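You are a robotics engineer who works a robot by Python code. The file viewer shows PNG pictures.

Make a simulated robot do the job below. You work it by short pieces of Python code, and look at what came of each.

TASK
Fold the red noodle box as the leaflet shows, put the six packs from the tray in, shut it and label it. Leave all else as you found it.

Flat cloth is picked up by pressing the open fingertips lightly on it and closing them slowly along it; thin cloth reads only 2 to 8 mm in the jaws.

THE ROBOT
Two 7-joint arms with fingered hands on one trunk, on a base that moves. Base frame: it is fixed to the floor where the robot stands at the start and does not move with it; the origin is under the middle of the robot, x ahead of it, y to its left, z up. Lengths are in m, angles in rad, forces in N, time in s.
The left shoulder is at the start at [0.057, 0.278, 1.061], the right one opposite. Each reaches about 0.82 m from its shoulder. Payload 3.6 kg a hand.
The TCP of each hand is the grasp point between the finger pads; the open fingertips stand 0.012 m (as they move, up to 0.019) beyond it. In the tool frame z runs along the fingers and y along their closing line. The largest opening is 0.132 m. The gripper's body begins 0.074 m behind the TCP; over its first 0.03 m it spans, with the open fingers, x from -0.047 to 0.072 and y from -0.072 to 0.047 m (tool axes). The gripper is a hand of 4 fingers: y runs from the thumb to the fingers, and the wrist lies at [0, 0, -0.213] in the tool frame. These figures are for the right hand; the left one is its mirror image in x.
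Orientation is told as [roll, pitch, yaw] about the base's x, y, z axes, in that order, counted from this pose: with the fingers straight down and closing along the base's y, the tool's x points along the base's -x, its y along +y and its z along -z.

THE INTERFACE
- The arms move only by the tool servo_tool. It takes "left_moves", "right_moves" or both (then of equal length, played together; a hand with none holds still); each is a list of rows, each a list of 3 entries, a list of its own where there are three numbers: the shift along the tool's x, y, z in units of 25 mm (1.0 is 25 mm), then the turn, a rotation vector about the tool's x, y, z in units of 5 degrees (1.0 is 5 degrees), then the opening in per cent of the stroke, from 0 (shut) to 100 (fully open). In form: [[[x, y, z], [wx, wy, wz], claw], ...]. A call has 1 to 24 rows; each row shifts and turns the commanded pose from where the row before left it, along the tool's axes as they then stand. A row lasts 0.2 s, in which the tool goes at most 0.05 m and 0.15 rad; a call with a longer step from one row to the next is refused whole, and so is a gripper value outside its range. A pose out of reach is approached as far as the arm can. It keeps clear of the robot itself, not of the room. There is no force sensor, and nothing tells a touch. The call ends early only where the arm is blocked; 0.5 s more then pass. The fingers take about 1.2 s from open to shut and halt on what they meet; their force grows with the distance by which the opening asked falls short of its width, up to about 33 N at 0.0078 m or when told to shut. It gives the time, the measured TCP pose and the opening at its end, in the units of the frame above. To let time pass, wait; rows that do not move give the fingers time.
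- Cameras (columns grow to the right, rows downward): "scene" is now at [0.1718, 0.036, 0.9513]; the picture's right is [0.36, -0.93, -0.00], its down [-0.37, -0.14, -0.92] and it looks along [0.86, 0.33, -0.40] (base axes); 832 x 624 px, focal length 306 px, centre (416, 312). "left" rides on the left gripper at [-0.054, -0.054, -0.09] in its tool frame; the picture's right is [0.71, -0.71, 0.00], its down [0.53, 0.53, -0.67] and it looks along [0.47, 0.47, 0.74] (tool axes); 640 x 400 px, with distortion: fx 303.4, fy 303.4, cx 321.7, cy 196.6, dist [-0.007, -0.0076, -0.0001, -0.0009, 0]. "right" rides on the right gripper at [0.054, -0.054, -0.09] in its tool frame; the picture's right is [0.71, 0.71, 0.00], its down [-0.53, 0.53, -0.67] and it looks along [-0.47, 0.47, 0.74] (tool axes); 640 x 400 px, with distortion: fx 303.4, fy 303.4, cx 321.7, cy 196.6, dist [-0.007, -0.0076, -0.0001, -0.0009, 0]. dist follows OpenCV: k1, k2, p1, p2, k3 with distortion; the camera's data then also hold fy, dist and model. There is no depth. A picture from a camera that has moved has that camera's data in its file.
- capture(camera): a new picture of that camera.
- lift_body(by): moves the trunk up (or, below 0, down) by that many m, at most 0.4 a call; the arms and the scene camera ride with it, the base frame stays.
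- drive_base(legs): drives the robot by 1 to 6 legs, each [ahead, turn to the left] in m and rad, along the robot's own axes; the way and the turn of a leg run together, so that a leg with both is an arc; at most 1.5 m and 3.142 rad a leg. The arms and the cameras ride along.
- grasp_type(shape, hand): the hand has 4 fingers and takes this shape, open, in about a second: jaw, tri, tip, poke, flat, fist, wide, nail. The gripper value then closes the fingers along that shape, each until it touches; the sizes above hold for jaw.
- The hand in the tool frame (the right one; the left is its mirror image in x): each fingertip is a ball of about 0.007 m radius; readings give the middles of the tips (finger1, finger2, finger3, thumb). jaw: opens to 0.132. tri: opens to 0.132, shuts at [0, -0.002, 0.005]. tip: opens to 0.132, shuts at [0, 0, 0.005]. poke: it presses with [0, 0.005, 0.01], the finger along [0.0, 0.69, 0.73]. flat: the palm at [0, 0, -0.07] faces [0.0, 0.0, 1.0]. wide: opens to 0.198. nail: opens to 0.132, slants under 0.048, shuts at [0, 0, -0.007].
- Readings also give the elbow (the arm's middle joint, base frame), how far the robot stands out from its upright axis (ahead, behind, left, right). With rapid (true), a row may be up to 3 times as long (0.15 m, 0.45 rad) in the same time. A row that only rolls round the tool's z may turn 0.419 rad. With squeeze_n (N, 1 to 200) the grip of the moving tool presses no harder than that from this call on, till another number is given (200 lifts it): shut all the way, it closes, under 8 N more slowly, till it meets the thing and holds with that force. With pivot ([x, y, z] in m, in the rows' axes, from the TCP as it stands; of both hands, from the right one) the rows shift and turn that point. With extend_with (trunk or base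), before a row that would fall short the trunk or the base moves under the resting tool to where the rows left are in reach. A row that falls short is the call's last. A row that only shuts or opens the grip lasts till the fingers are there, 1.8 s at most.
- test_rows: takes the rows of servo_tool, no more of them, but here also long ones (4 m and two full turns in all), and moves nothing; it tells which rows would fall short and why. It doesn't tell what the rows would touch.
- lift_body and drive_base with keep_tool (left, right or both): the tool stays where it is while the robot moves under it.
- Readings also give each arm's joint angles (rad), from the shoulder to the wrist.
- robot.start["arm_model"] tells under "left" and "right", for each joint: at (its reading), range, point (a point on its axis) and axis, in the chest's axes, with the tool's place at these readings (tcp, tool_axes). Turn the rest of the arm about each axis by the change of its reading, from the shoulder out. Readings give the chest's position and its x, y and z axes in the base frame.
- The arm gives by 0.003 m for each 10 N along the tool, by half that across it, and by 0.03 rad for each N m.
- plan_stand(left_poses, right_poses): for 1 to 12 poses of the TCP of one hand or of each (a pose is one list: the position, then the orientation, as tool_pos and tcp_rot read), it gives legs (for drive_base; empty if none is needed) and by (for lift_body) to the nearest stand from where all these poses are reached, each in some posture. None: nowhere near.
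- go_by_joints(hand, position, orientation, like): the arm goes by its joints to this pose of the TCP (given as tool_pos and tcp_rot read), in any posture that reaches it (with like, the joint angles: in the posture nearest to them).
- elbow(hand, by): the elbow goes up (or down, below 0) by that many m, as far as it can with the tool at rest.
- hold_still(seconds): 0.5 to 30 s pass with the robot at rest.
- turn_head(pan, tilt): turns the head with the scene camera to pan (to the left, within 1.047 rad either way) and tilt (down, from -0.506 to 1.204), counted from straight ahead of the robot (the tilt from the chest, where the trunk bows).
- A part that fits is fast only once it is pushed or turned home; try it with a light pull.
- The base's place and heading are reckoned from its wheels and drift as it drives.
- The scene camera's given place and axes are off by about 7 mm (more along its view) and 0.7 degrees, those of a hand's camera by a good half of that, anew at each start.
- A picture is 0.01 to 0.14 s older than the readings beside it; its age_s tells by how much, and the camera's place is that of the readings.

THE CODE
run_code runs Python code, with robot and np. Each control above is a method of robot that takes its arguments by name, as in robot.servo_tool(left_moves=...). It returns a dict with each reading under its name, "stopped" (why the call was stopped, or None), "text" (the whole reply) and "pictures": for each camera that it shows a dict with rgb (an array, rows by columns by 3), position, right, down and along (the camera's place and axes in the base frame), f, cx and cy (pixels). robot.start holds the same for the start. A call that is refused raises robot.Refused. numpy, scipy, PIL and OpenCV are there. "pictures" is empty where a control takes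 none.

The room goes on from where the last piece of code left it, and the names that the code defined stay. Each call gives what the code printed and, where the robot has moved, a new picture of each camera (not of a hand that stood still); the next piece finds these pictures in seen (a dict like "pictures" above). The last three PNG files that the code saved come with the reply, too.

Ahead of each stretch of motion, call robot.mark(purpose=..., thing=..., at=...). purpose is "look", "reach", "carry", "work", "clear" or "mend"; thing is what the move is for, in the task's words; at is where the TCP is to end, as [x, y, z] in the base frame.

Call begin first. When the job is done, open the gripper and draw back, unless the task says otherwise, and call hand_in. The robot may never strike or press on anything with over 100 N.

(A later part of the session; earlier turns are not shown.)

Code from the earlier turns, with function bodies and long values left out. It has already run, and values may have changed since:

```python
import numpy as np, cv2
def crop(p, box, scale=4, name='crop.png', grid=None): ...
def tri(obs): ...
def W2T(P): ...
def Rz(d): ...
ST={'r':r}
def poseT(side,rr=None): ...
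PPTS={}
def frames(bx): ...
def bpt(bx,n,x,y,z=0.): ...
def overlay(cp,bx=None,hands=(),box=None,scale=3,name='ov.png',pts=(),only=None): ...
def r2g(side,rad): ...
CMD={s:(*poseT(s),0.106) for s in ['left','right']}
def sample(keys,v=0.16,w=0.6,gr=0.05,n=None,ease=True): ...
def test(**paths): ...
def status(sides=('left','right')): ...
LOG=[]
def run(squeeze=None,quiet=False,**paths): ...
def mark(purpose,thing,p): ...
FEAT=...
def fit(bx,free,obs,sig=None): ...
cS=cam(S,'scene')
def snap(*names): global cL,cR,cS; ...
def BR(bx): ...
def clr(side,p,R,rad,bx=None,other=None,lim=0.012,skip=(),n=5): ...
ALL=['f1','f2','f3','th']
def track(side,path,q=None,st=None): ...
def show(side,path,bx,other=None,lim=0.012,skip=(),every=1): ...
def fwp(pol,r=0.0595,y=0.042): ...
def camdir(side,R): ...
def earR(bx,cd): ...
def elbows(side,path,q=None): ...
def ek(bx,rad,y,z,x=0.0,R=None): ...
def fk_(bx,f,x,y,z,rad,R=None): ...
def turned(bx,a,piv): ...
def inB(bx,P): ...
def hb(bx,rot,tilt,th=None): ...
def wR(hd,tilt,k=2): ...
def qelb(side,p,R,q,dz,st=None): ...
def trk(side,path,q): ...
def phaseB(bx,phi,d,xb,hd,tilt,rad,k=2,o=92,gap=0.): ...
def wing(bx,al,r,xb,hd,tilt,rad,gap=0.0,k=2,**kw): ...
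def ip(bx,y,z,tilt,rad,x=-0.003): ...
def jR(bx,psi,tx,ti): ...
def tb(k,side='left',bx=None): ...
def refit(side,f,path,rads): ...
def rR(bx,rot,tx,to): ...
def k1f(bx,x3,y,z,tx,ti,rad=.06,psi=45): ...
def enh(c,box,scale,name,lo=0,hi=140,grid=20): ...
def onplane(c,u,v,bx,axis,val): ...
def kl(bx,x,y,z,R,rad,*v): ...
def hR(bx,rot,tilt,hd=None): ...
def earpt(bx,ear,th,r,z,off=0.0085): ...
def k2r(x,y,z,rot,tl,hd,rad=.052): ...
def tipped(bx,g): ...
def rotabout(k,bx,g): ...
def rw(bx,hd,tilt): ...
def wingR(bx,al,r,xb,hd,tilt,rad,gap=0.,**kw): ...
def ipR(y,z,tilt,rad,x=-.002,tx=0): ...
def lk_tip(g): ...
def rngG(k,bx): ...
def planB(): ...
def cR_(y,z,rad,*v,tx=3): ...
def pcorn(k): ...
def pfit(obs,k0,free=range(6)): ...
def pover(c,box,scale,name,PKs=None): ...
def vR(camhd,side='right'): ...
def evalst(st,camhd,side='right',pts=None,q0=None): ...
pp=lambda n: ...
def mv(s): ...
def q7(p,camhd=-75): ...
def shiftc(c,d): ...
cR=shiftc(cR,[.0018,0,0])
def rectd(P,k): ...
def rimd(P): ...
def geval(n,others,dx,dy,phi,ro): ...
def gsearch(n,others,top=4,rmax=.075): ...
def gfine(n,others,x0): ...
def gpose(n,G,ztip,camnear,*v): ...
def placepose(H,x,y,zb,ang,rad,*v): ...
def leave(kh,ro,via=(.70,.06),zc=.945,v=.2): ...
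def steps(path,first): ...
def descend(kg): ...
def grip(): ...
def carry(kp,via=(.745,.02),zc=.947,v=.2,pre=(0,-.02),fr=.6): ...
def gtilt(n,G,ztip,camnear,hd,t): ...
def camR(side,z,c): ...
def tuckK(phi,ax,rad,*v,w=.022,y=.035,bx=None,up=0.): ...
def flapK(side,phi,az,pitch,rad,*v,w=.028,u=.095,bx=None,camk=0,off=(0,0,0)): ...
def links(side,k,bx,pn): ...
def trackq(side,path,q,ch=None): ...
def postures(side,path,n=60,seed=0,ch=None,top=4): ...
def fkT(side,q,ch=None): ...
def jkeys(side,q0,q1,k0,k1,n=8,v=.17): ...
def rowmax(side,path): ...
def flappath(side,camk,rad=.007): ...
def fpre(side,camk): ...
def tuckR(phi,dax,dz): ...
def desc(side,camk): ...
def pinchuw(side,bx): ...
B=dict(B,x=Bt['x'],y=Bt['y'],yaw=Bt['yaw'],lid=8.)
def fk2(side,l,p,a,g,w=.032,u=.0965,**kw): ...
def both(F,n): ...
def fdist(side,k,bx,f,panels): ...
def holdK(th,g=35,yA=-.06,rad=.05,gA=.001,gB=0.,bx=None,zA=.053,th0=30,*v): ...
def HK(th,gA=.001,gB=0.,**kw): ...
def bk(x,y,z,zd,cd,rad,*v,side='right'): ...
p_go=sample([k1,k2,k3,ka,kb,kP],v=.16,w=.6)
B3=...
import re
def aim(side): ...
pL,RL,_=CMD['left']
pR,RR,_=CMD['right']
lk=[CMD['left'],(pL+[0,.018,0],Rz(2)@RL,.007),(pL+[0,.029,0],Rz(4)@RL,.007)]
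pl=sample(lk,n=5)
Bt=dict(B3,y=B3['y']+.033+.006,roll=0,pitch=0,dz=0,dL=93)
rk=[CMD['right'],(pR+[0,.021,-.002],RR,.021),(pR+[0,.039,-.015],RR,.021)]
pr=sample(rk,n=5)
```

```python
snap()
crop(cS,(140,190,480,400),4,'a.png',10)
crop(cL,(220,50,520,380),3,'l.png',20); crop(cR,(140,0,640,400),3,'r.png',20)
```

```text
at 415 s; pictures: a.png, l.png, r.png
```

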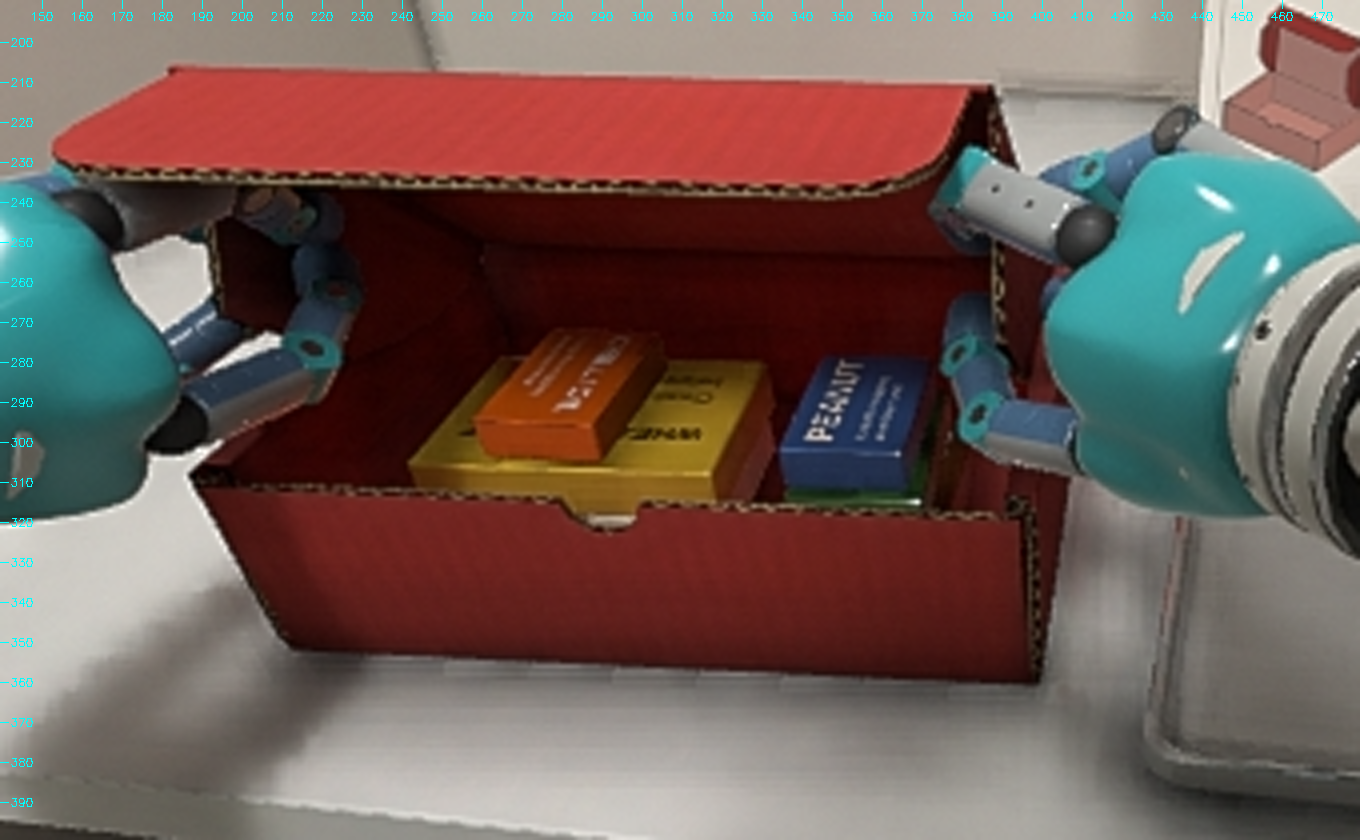

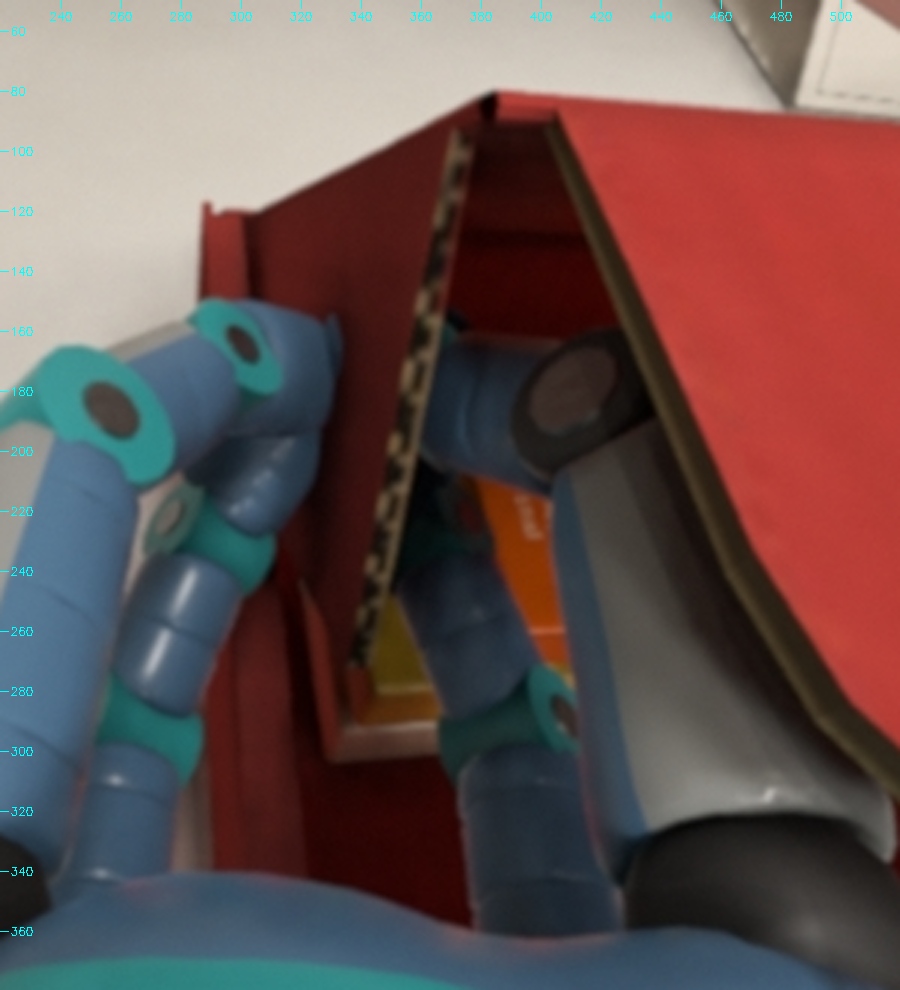

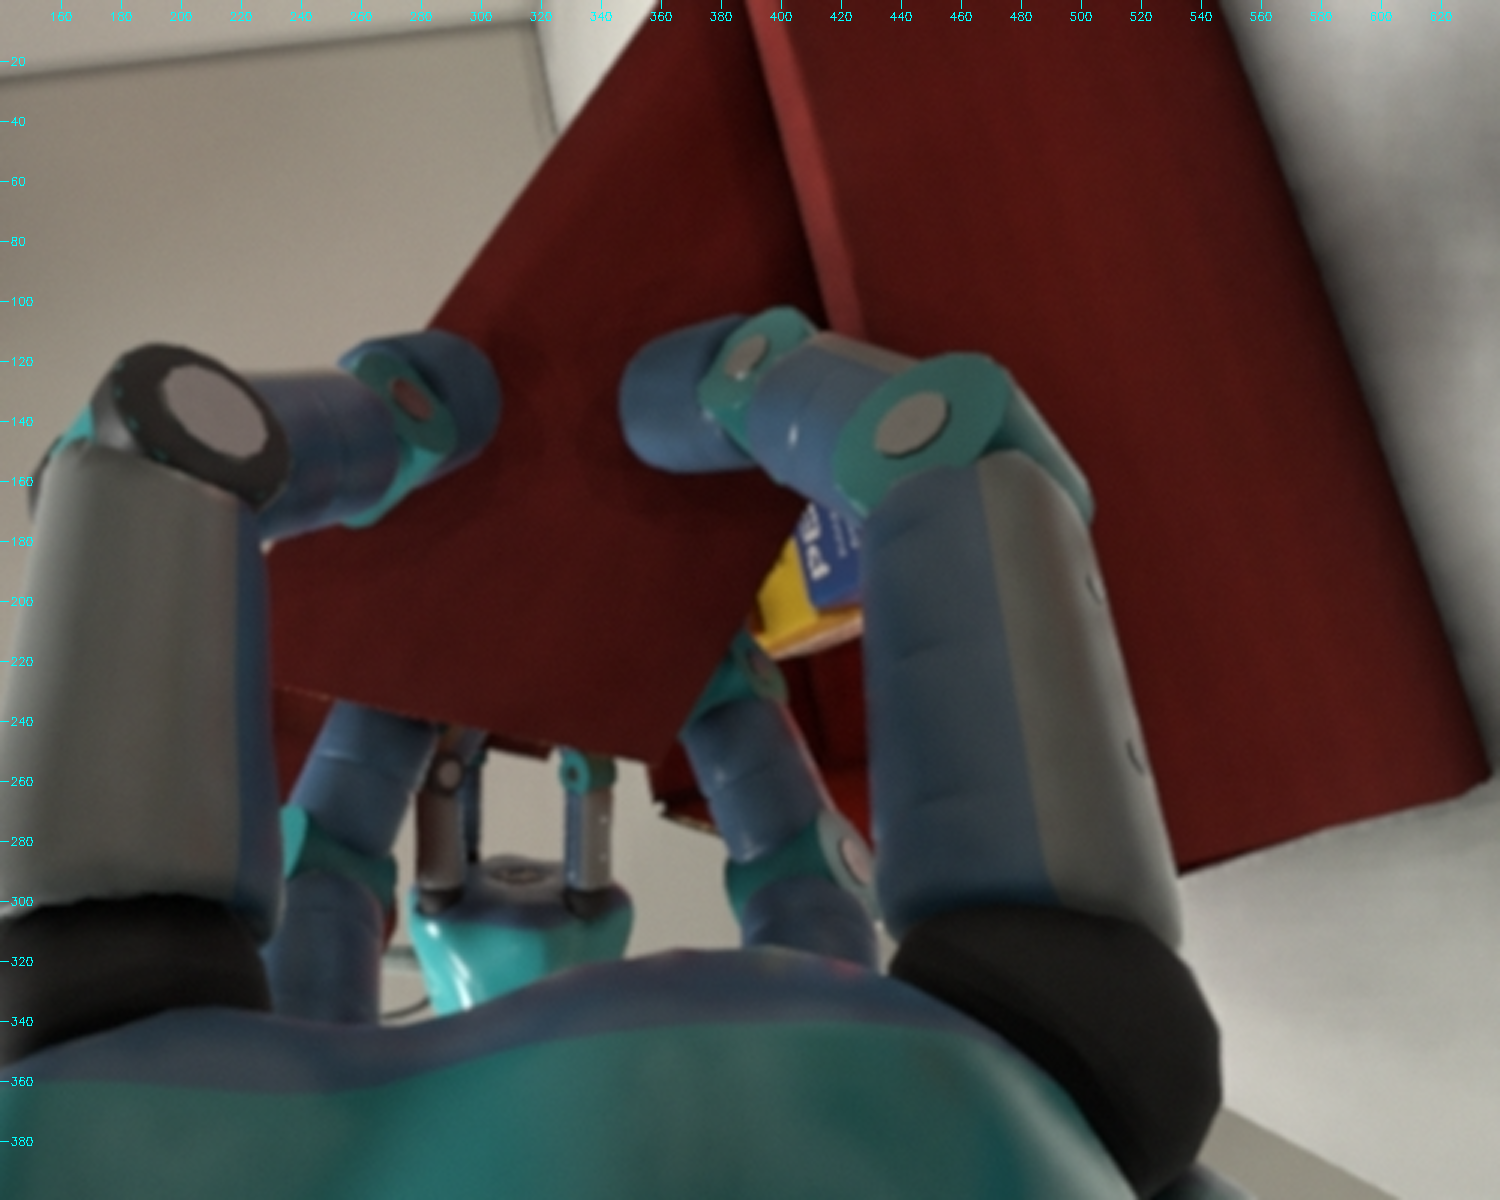

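```python
obs=[(cS,{'lTL':(182,206.8),'lTR':(387.5,211.5),'fTL':(187.8,310.3),'fTR':(395.8,319),'bFL':(212.5,351.5),'bFR':(398.5,360.5),'nL':(279.5,315.3),'nR':(300.3,316)}),(cL,{'oLb':(288.2,117.8),'lTL':(382.8,82.8),'DLf':(338.5,271.5)}),(cR,{'Df':(356.2,253.5),('oR',-.077,-.1187):(636.2,257.8)})]
B3=fit(dict(Bt),['x','y','yaw','lid','roll','pitch','dz','dR','dL'],obs)
B4=fit(dict(Bt),['x','y','yaw','lid','dR','dL'],obs)
overlay(cR,B4,hands=[('right',*poseT('right'),.02)],box=(140,0,640,400),scale=3,name='r.png',only=['dR','oR','sR','lid','tuck'])
overlay(cS,B4,hands=[('right',*poseT('right'),.02)],box=(300,190,480,400),scale=5,name='a.png')
k=(*poseT('right'),.02)
print(tb(k,'right',B4))
for f in ALL: print(f,[round(fdist('right',k,B4,f,[p])*1000,1) for p in ('dR','tuck','sR','front')])
```

```text
{'x': 0.7041, 'y': 0.223, 'yaw': 3.3537, 'back': 86.5, 'lid': 51.5206, 'front': 86.5, 'ebL': 90, 'efL': 90, 'oL': 90, 'sL': 82, 'iL': 97, 'ebR': 90, 'efR': 90, 'oR': 87.8773, 'sR': 82, 'iR': 97, 'tuck': 44, 'dL': 87.4575, 'dR': 83.9494, 'roll': 0.1961, 'pitch': -1.7776, 'dz': 0.0009} res [ -0.2  -0.   -0.5   0.7   0.1   1.2  -2.3   1.5   0.7   0.9  -2.2   1.2  -0.3   0.2  -1.6   0.3   5.4   0.4   1.9   1.4   0.  -12.2  -1.7 -11.5  -2.9   0.2]
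{'x': 0.7021, 'y': 0.2225, 'yaw': 4.0297, 'back': 86.5, 'lid': 51.9279, 'front': 86.5, 'ebL': 90, 'efL': 90, 'oL': 90, 'sL': 82, 'iL': 97, 'ebR': 90, 'efR': 90, 'oR': 87.8773, 'sR': 82, 'iR': 97, 'tuck': 44, 'dL': 86.8724, 'dR': 85.2744, 'roll': 0, 'pitch': 0, 'dz': 0} res [  1.2   0.6   0.2  -0.2  -0.2   1.1  -1.2  -0.7  -0.3   2.3  -1.2   0.6   0.3  -0.8  -0.9  -0.9   4.2   5.8   0.6   2.6   0.  -10.6  -3.2 -17.   -2.7   3.1]
[[-0.014, -0.121, 0.097], [-0.031, -0.099, 0.099], [-0.025, -0.097, 0.127], [-0.009, -0.119, 0.125]]
f1 [np.float64(0.5), np.float64(65.1), np.float64(16.3), np.float64(52.9)]
f2 [np.float64(3.4), np.float64(58.9), np.float64(10.9), np.float64(11.6)]
f3 [np.float64(3.1), np.float64(3.4), np.float64(50.3), np.float64(70.6)]
th [np.float64(0.8), np.float64(39.0), np.float64(45.9), np.float64(81.9)]
at 415 s; pictures: r.png, a.png
```

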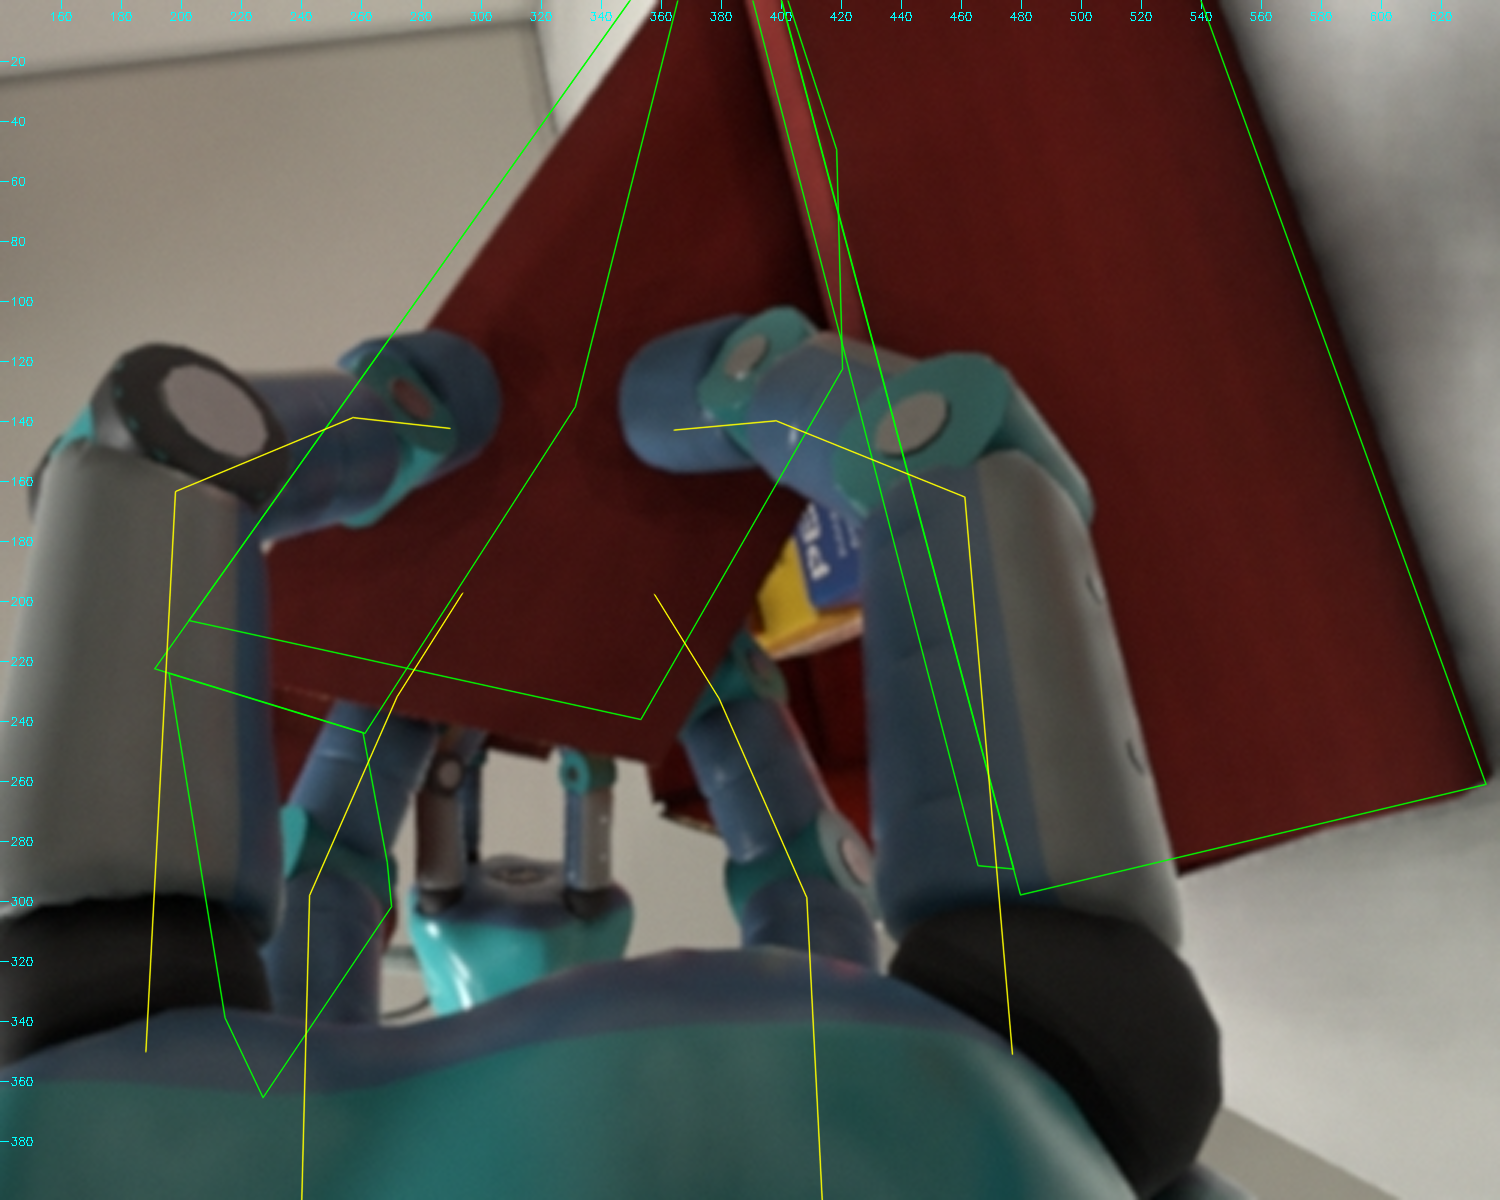

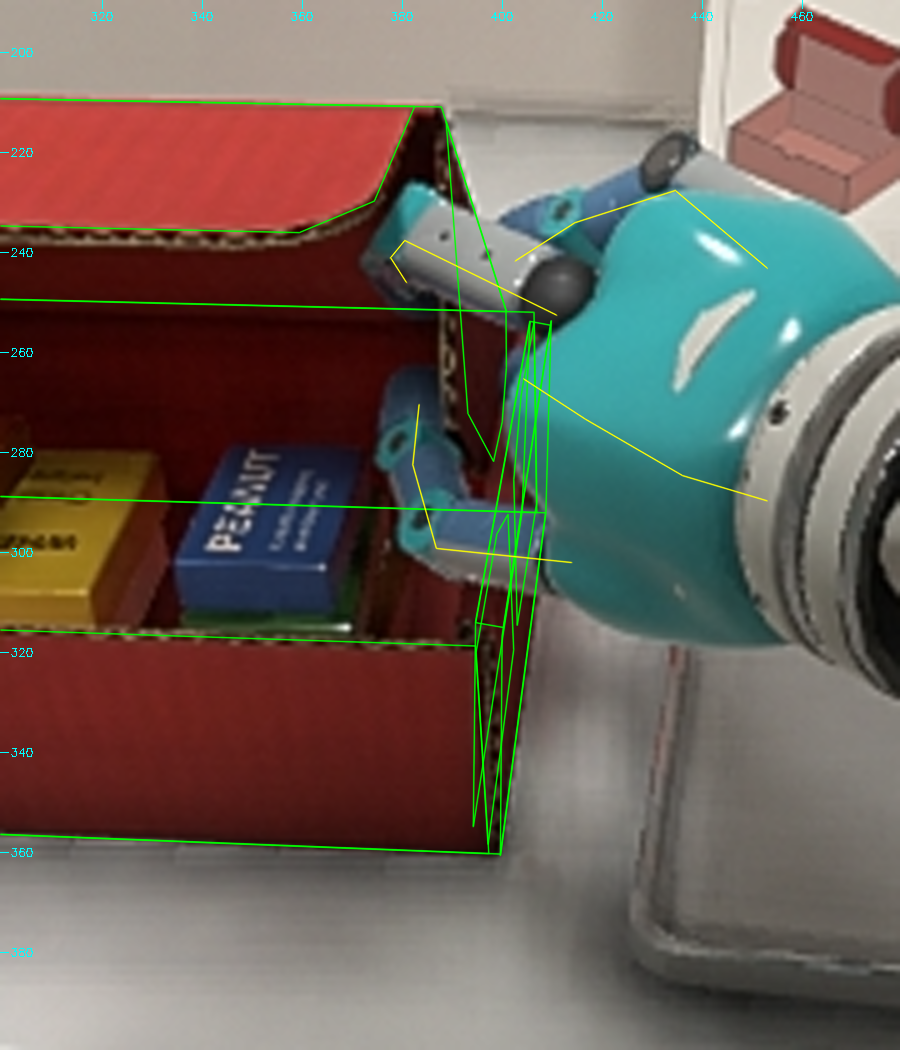

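```python
B.update(x=.7021,y=.2225,yaw=4.0,lid=52,dL=90,dR=89); X,Y,Z=BR(B).T
pc,Rc,_=CMD['right']
k1=(pc+Y*.0025-Z*.002-X*.002,Rc,.026)
k2=(pc+Y*.0025-Z*.002-X*.044,Rc,.026)
pr=[k1,k1]+sample([k1,k2],v=.09)
show('right',pr,B,lim=.01); track('right',pr); print(test(right=pr)[:30])
mark('clear','right dust flap',k2[0])
run(right=pr); status(['left']); print(ST['r']['right_fingertips'])
```

```text
0 [0.685 0.111 0.951] f3p/tuck:2 tht/dR:3 f2p/front:6 f2p/sR:9 f2p/iR:9
  1 [0.685 0.111 0.951] f3p/tuck:2 tht/dR:3 f2p/front:6 f2p/sR:9 f2p/iR:9
  2 [0.675 0.11  0.951] f3p/tuck:2 tht/dR:3 f2m/front:8
  3 [0.664 0.11  0.951] f3p/tuck:3 tht/dR:3 f2m/front:9
  4 [0.654 0.109 0.951] tht/dR:3 f3p/tuck:7 f2t/front:9
  5 [0.643 0.108 0.951] tht/dR:5
right rows 6 elbow y -0.178..-0.161 z min 1.14 margin 0.19 (joint 6 row 5) err 0.0001 q end [ 1.16  0.62 -2.01  2.2  -0.47 -1.82 -0.2 ] max dq 0.04
every row is in reach
right fi
right p [0.643 0.107 0.951] dev mm [-0.1 -1.  -0.2] rot dev deg [ 0.36 -0.07  0.09] open 0.0374 elbow [ 0.693 -0.168  1.132] q [ 1.13  0.63 -1.99  2.2  -0.5  -1.81 -0.22]
left p [0.673 0.335 0.951] dev mm [-0.3  0.5  0.8] rot dev deg [ 0.64 -0.04  0.54] open 0.0056 elbow [0.178 0.348 0.952] q [ 0.35  0.2  -0.49  1.62  0.44 -0.4   2.4 ]
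[[0.0252, 0.0007, 0.0046], [0.0004, 0.0267, 0.0051], [-0.0263, 0.0002, 0.005], [0.0002, -0.0267, 0.0056]]
at 417 s; pictures: scene, right
```

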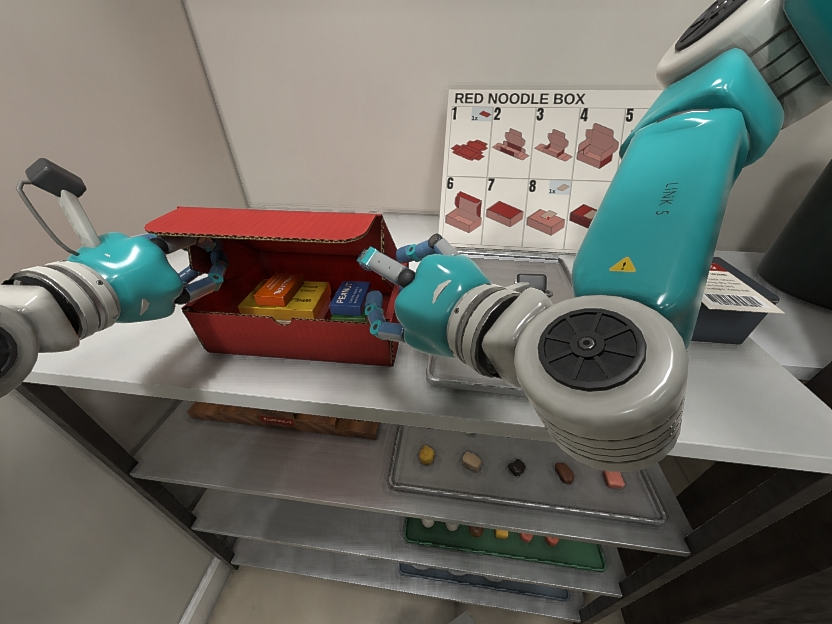

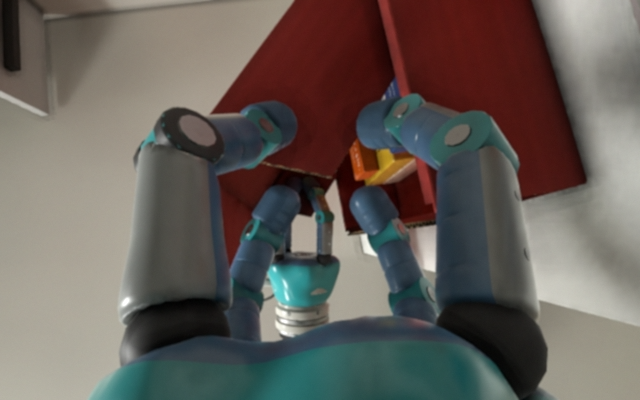

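```python
snap()
crop(cS,(130,190,470,400),4,'a.png',10)
crop(cL,(220,50,520,380),3,'l.png',20); crop(cR,(140,0,640,300),3,'r.png',20)
```

```text
at 417 s; pictures: a.png, l.png, r.png
```

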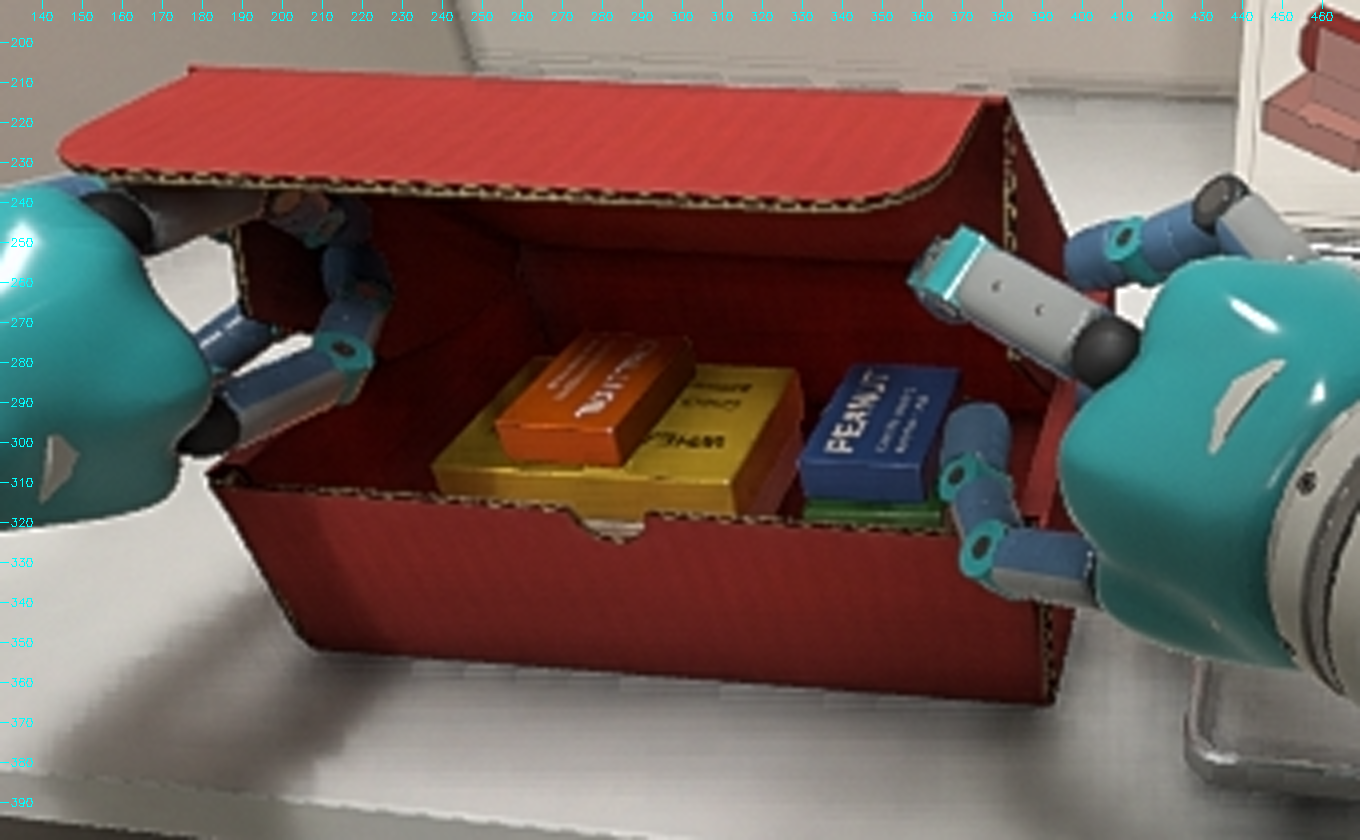

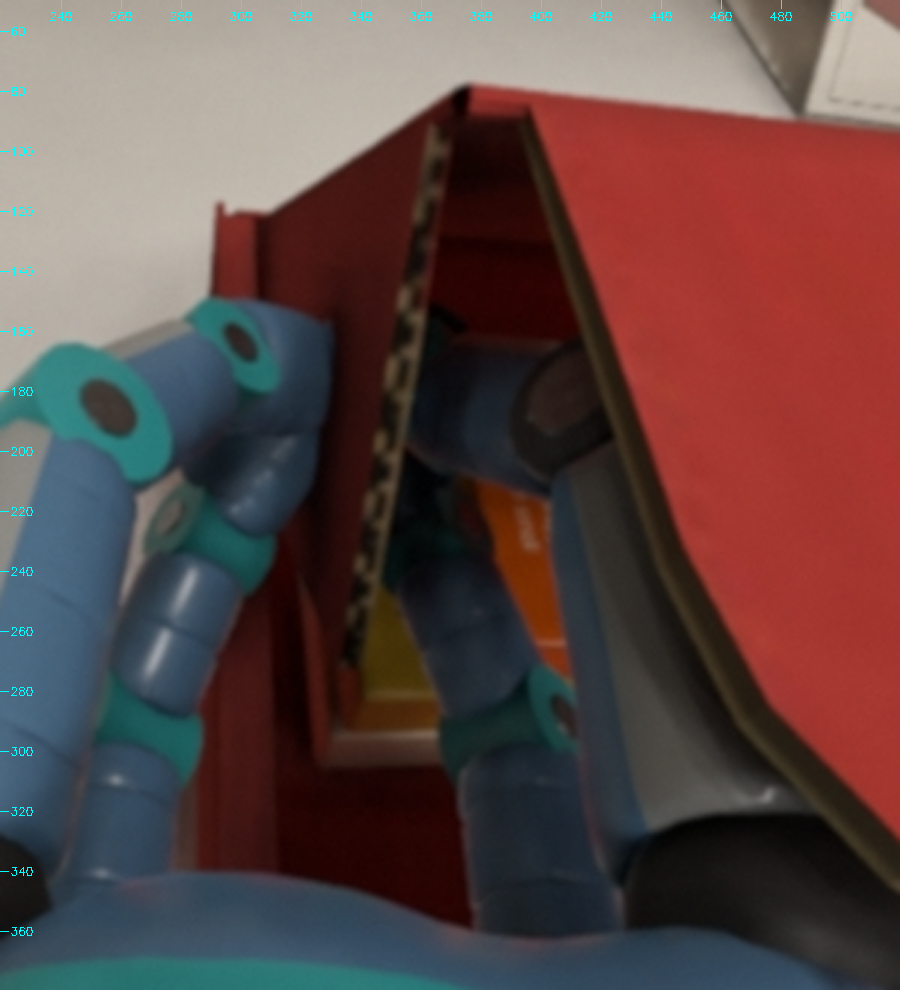

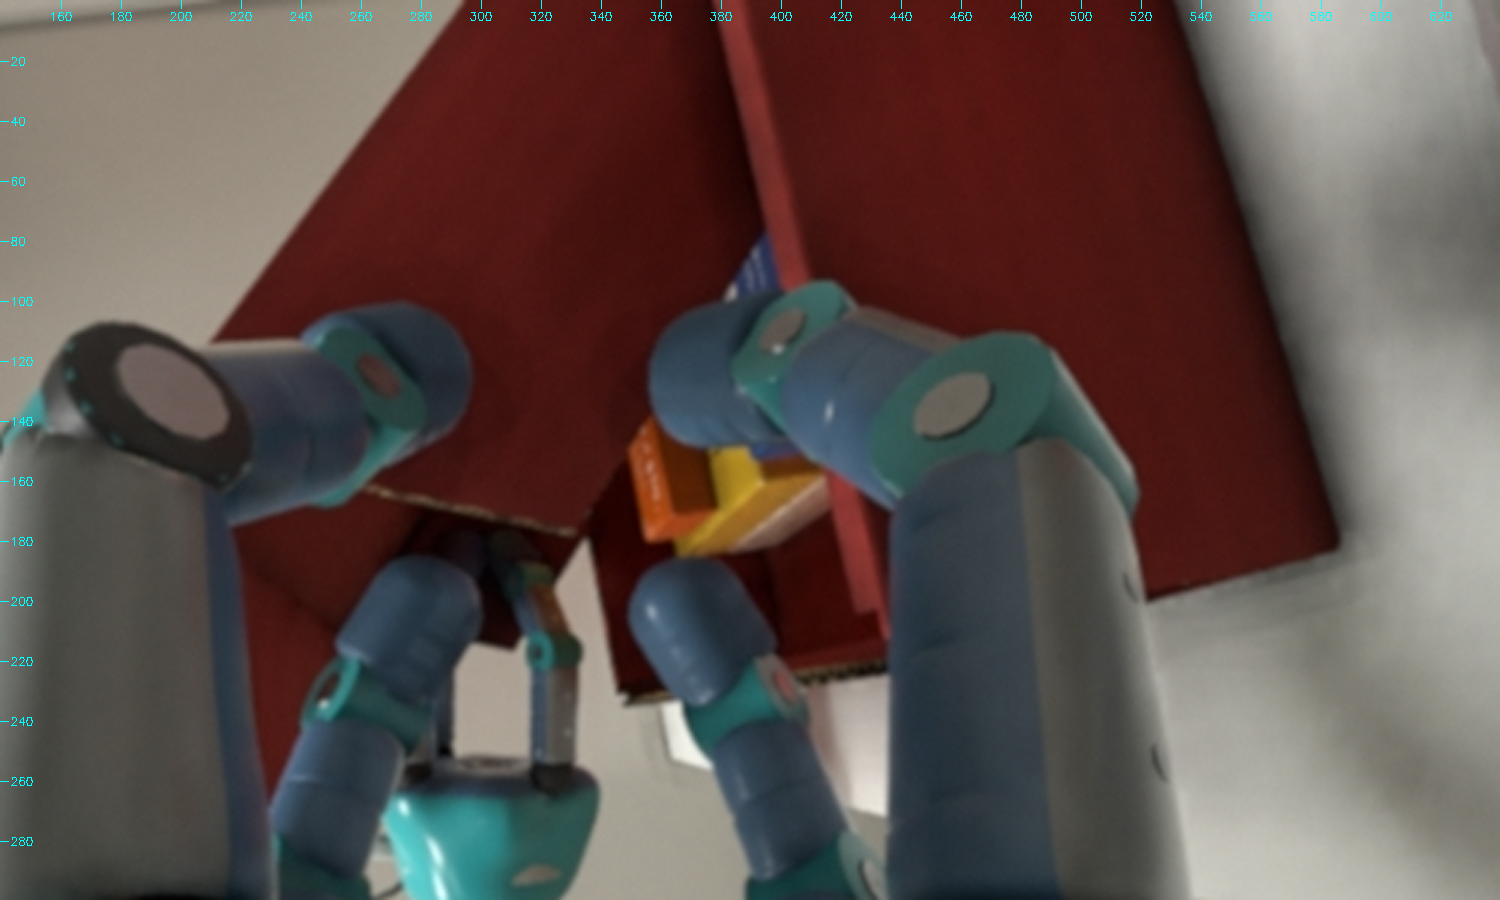

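```python
obs=[(cS,{'lTL':(177,206.5),'lTR':(381,214.3),'fTL':(182,310.3),'bFL':(207.5,351.5),'bFR':(392,365.8),'nL':(272,317.3),'nR':(293.3,318.3)}),(cL,{'oLb':(292.5,117.8),'lTL':(373.5,80.5)}),(cR,{('oR',-.077,-.1187):(586.2,181.8),'fTL':(346.8,232.8)})]
B3=fit(dict(B,roll=0,pitch=0,dz=0),['x','y','yaw','lid','roll','pitch','dz'],obs)
B4=fit(dict(B),['x','y','yaw','lid'],obs)
P=tri([(cS,383,279),(cR,332.2,177.2)]); print(P)
Rn,tn=frames(B4)['dR']; P=P[0] if isinstance(P,tuple) else P; print('flap tip in panel',Rn.T@(P-tn))
print(PPTS['dR'].shape,PPTS['dR'][:3])
```

```text
{'x': 0.6981, 'y': 0.2252, 'yaw': 1.2145, 'back': 86.5, 'lid': 51.6615, 'front': 86.5, 'ebL': 90, 'efL': 90, 'oL': 90, 'sL': 82, 'iL': 97, 'ebR': 90, 'efR': 90, 'oR': 87.8773, 'sR': 82, 'iR': 97, 'tuck': 44, 'dL': 90, 'dR': 89, 'roll': 0.0457, 'pitch': -1.3418, 'dz': 0.0013} res [ 0.4  0.3  0.3  0.2  0.1  1.   0.6  1.2 -1.3  1.1 -0.1 -0.  -1.9  0.3  3.3  0.4  0.1 -0.1 -2.7 -0.8 -0.5  0.6]
{'x': 0.6969, 'y': 0.2249, 'yaw': 1.6533, 'back': 86.5, 'lid': 51.8284, 'front': 86.5, 'ebL': 90, 'efL': 90, 'oL': 90, 'sL': 82, 'iL': 97, 'ebR': 90, 'efR': 90, 'oR': 87.8773, 'sR': 82, 'iR': 97, 'tuck': 44, 'dL': 90, 'dR': 89} res [ 2.4  0.8  1.4 -0.2  0.4  0.9  0.1  2.1 -0.6  1.   0.7 -0.5 -1.1 -0.4  2.5  4.5 -0.3 -0.1 -1.8 -0.2 -0.7  1.1]
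(array([0.645, 0.115, 0.947]), [1.1509731074453755, 2.7865341667155166])
flap tip in panel [ 0.272 -0.17   0.   ]
(380, 3) [[ 0.212 -0.165  0.   ]
 [ 0.217 -0.165  0.   ]
 [ 0.222 -0.165  0.   ]]
at 417 s; pictures: none, as the robot has not moved
```

```python
for n,s in (('dR',-1),('dL',1)):
    if len(PPTS[n])<500: PPTS[n]=np.vstack([PPTS[n],PPTS[n]+[.005,s*.005,0]])
B.update(x=.697,y=.225,yaw=1.6,lid=51.8); X,Y,Z=BR(B).T
kH=HK(41.5); kP=(kH[0]+X*.014-Y*.015+Z*.03,kH[1],.054)
pc,Rc,_=CMD['right']
k3=(pc-X*.002-Y*.05+Z*.006,Rz(3)@Rc,.027,.14)
ka,kb=bk(-.015,-.195,.15,(.68,.68,-.2),(.6,-.7,.2),.035),bk(.075,-.135,.168,(.3,.9,-.28),(.8,-.2,.4),.05)
pr=sample([CMD['right'],k3,ka,kb,kP],v=.16,w=.6)
show('right',pr,B,lim=.02)
print(len(pr),rowmax('right',pr)); print(test(right=pr)[:300])
r=trackq('right',pr,np.array(ST['r']['right_joint angles'])); print(r[0].round(2)); 
track('right',[kH]+[HK(t) for t in (35,28,20,15)],r[0][-1])
print([ (k[0]-.213*k[1][:,2]).round(3).tolist() for k in pr[::3]])
```

```text
0 [0.643 0.092 0.952] f3t/dR:6 f2t/front:10 f2t/sR:11 f2t/iR:11 f2t/oR:12
  12 [0.809 0.149 0.986] f2t/dR:20 f2t/lid:20
  13 [0.817 0.171 0.972] f2t/back:17 f2t/lid:17
  14 [0.821 0.184 0.964] f2t/back:18 f2t/lid:18
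15 (np.float64(0.031), np.float64(0.112))
every row is in reach
right fingertips at the last pose, as now bent (base frame): [[0.865, -0.008, 0.957], [0.832, -0.012, 0.942], [0.818, 0.009, 0.969], [0.852, 0.014, 0.983]]
[[ 1.13  0.67 -2.02  2.24 -0.53 -1.81 -0.22]
 [ 1.13  0.74 -2.08  2.3  -0.6  -1.81 -0.2 ]
 [ 1.16  0.8  -2.15  2.36 -0.64 -1.79 -0.23]
 [ 1.26  0.91 -2.22  2.4  -0.65 -1.71 -0.27]
 [ 1.35  1.   -2.28  2.41 -0.66 -1.6  -0.31]
 [ 1.44  1.07 -2.35  2.37 -0.72 -1.42 -0.28]
 [ 1.53  1.11 -2.39  2.3  -0.78 -1.25 -0.24]
 [ 1.59  1.13 -2.42  2.21 -0.84 -1.09 -0.19]
 [ 1.64  1.12 -2.42  2.11 -0.93 -0.94 -0.12]
 [ 1.67  1.1  -2.42  2.01 -1.06 -0.82 -0.02]
 [ 1.7   1.07 -2.41  1.9  -1.17 -0.67  0.11]
 [ 1.71  1.01 -2.38  1.77 -1.36 -0.55  0.31]
 [ 1.72  0.91 -2.39  1.62 -1.62 -0.49  0.6 ]
 [ 1.73  0.78 -2.46  1.45 -1.83 -0.52  0.88]
 [ 1.74  0.69 -2.52  1.35 -1.91 -0.57  1.03]]
right rows 5 elbow y -0.163..-0.122 z min 1.27 margin 0.11 (joint 3 row 0) err 0.0001 q end [ 1.64  0.72 -2.33  1.57 -0.9  -0.46 -0.38] max dq 0.48
[[0.486, -0.046, 0.992], [0.521, -0.114, 1.021], [0.614, -0.131, 1.049], [0.713, -0.105, 1.069], [0.796, -0.037, 1.089]]
at 417 s; pictures: scene
```

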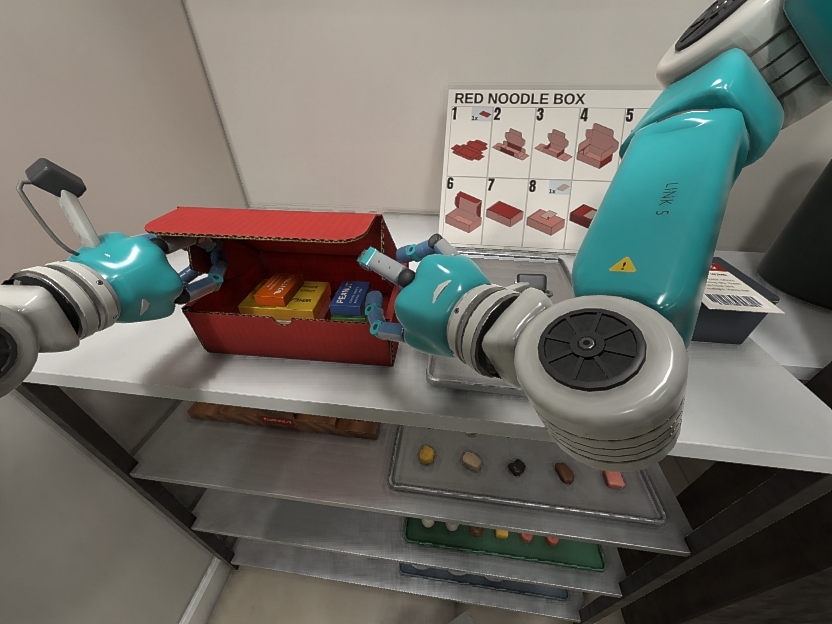

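```python
k2=(pc-X*.010-Y*.012+Z*.001,Rz(1)@Rc,.026,.1)
k3=(pc-X*.008-Y*.052+Z*.006,Rz(5)@Rc,.027,.14)
pr=sample([CMD['right'],k2,k3,ka,kb,kP],v=.16,w=.6)
show('right',pr,B,lim=.016); t=test(right=pr); print(t[:60])
if t.startswith('every'):
    mark('reach','lid hinge of the red noodle box',kP[0])
    run(right=pr); status(['left'])
```

```text
0 [0.635 0.101 0.952] f3t/dR:12 f2t/front:13 f2t/sR:15 f2t/iR:15 f3m/tuck:16
every row is in reach
right fingertips at the last pose, as 
right p [0.82  0.185 0.965] dev mm [-0.6  1.   0.9] rot dev deg [ 0.14 -0.19 -0.03] open 0.093 elbow [ 0.717 -0.157  1.296] q [ 1.66  0.78 -2.34  1.36 -2.12 -0.46  1.1 ]
left p [0.673 0.335 0.951] dev mm [-0.4  0.6  0.7] rot dev deg [ 0.62 -0.13  0.53] open 0.0047 elbow [0.178 0.35  0.952] q [ 0.35  0.2  -0.5   1.61  0.44 -0.39  2.4 ]
at 420 s; pictures: scene, right
```

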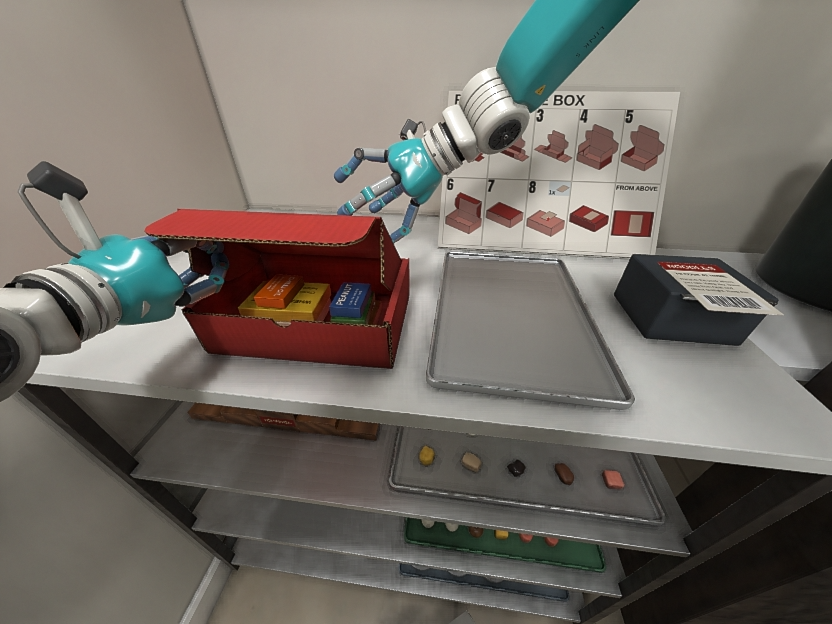

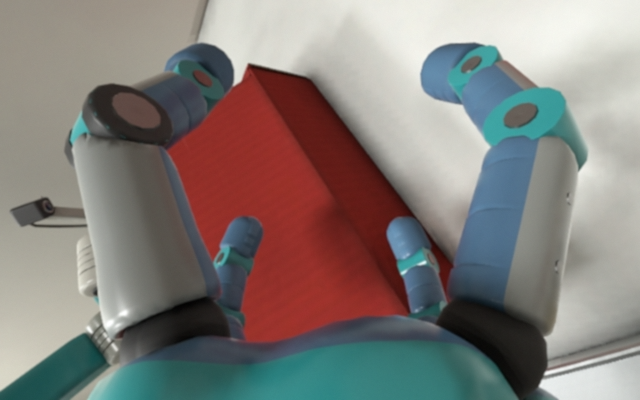

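```python
snap()
overlay(cR,B,hands=[('right',*poseT('right'),.054)],box=(150,30,500,340),scale=3,name='r.png',only=['back','lid'])
overlay(cS,B,box=(130,190,470,400),scale=4,name='a.png',only=['front','lid','oR','tuck','dR'])
print(ST['r']['right_fingertips'])
```

```text
[[0.0534, 0.0002, 0.006], [-0.0001, 0.0544, 0.0047], [-0.0539, 0.0001, 0.0068], [-0.0004, -0.0528, 0.0061]]
at 420 s; pictures: r.png, a.png
```

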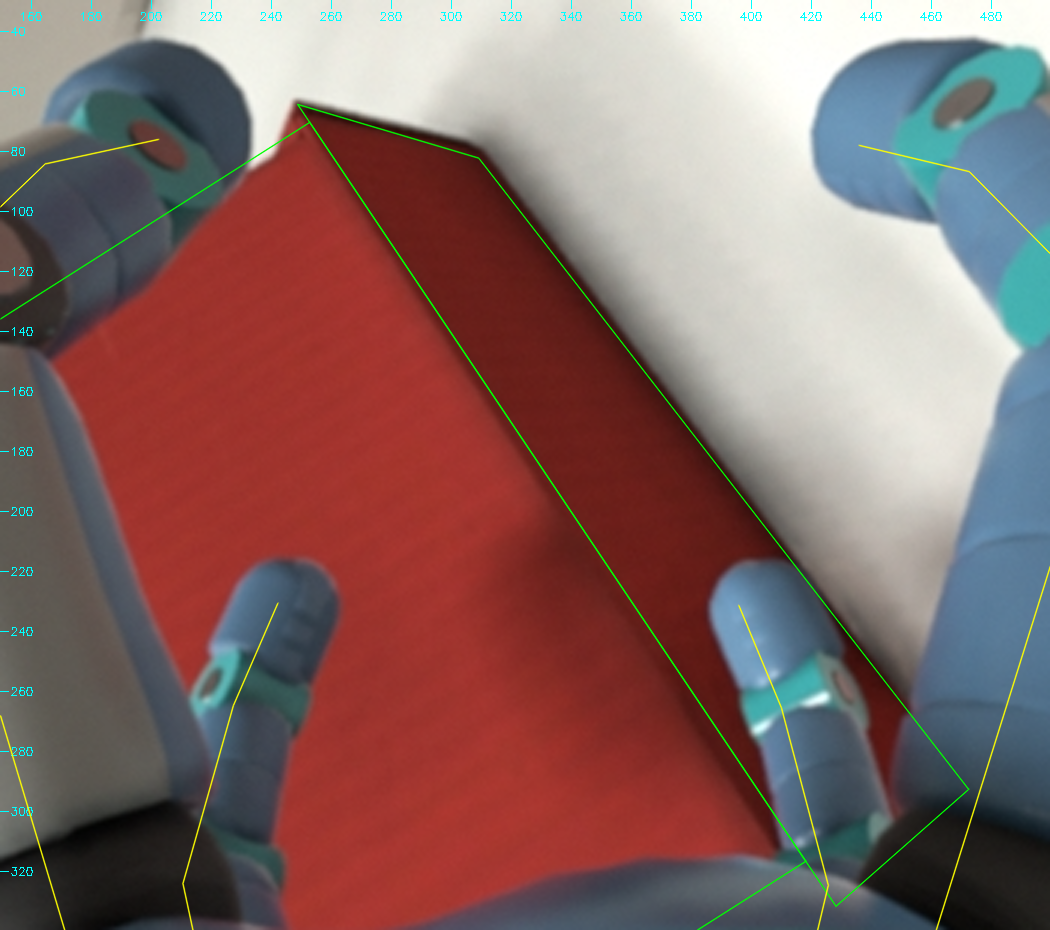

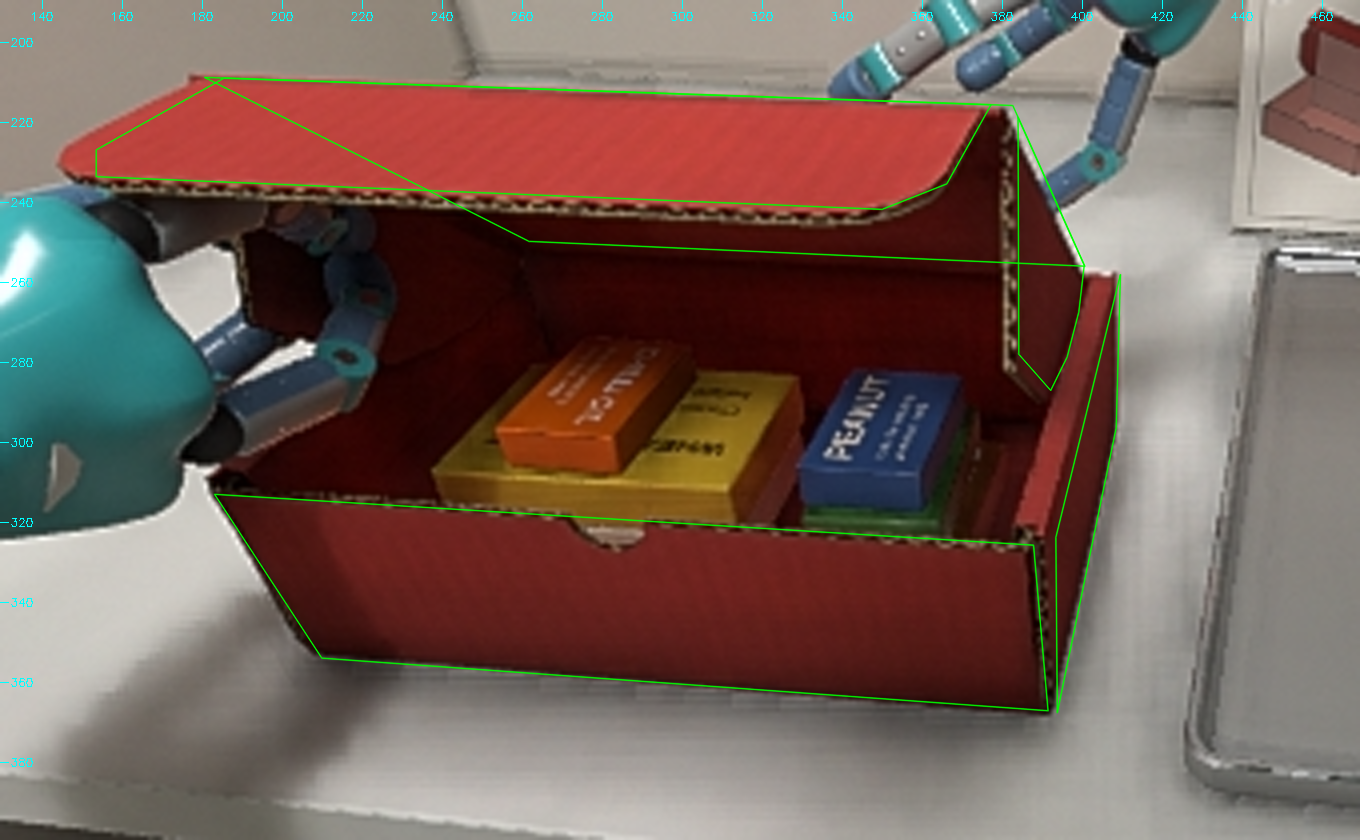

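```python
kH=HK(41.5,gA=.0015,gB=-.002)
km=(kH[0]+X*.006-Y*.003+Z*.010,kH[1],.054)
pr=sample([CMD['right'],km,(*kH,.05)],v=.1)
show('right',pr,B,lim=.008); t=test(right=pr); print(t[:60])
if t.startswith('every'):
    mark('reach','lid of the red noodle box',kH[0])
    run(right=pr); status(['left']); print(ST['r']['right_fingertips'])
```

```text
2 [0.808 0.198 0.939] f3t/lid:3 f2p/back:5
  3 [0.805 0.199 0.935] f3t/lid:-2 f2p/back:2 f2p/dR:7
every row is in reach
right fingertips at the last pose, as 
right p [0.804 0.198 0.935] dev mm [-1.1 -1.   0.8] rot dev deg [ 0.13  0.03 -0.17] open 0.093 elbow [ 0.718 -0.157  1.268] q [ 1.57  0.76 -2.23  1.35 -2.14 -0.38  1.02]
left p [0.673 0.335 0.951] dev mm [-0.5  0.6  0.5] rot dev deg [ 0.64 -0.04  0.54] open 0.0045 elbow [0.176 0.344 0.952] q [ 0.35  0.2  -0.49  1.62  0.44 -0.4   2.4 ]
[[0.0534, 0.0002, 0.006], [-0.0001, 0.0544, 0.0047], [-0.0539, 0.0001, 0.0068], [-0.0004, -0.0528, 0.0061]]
at 421 s; pictures: scene, right
```

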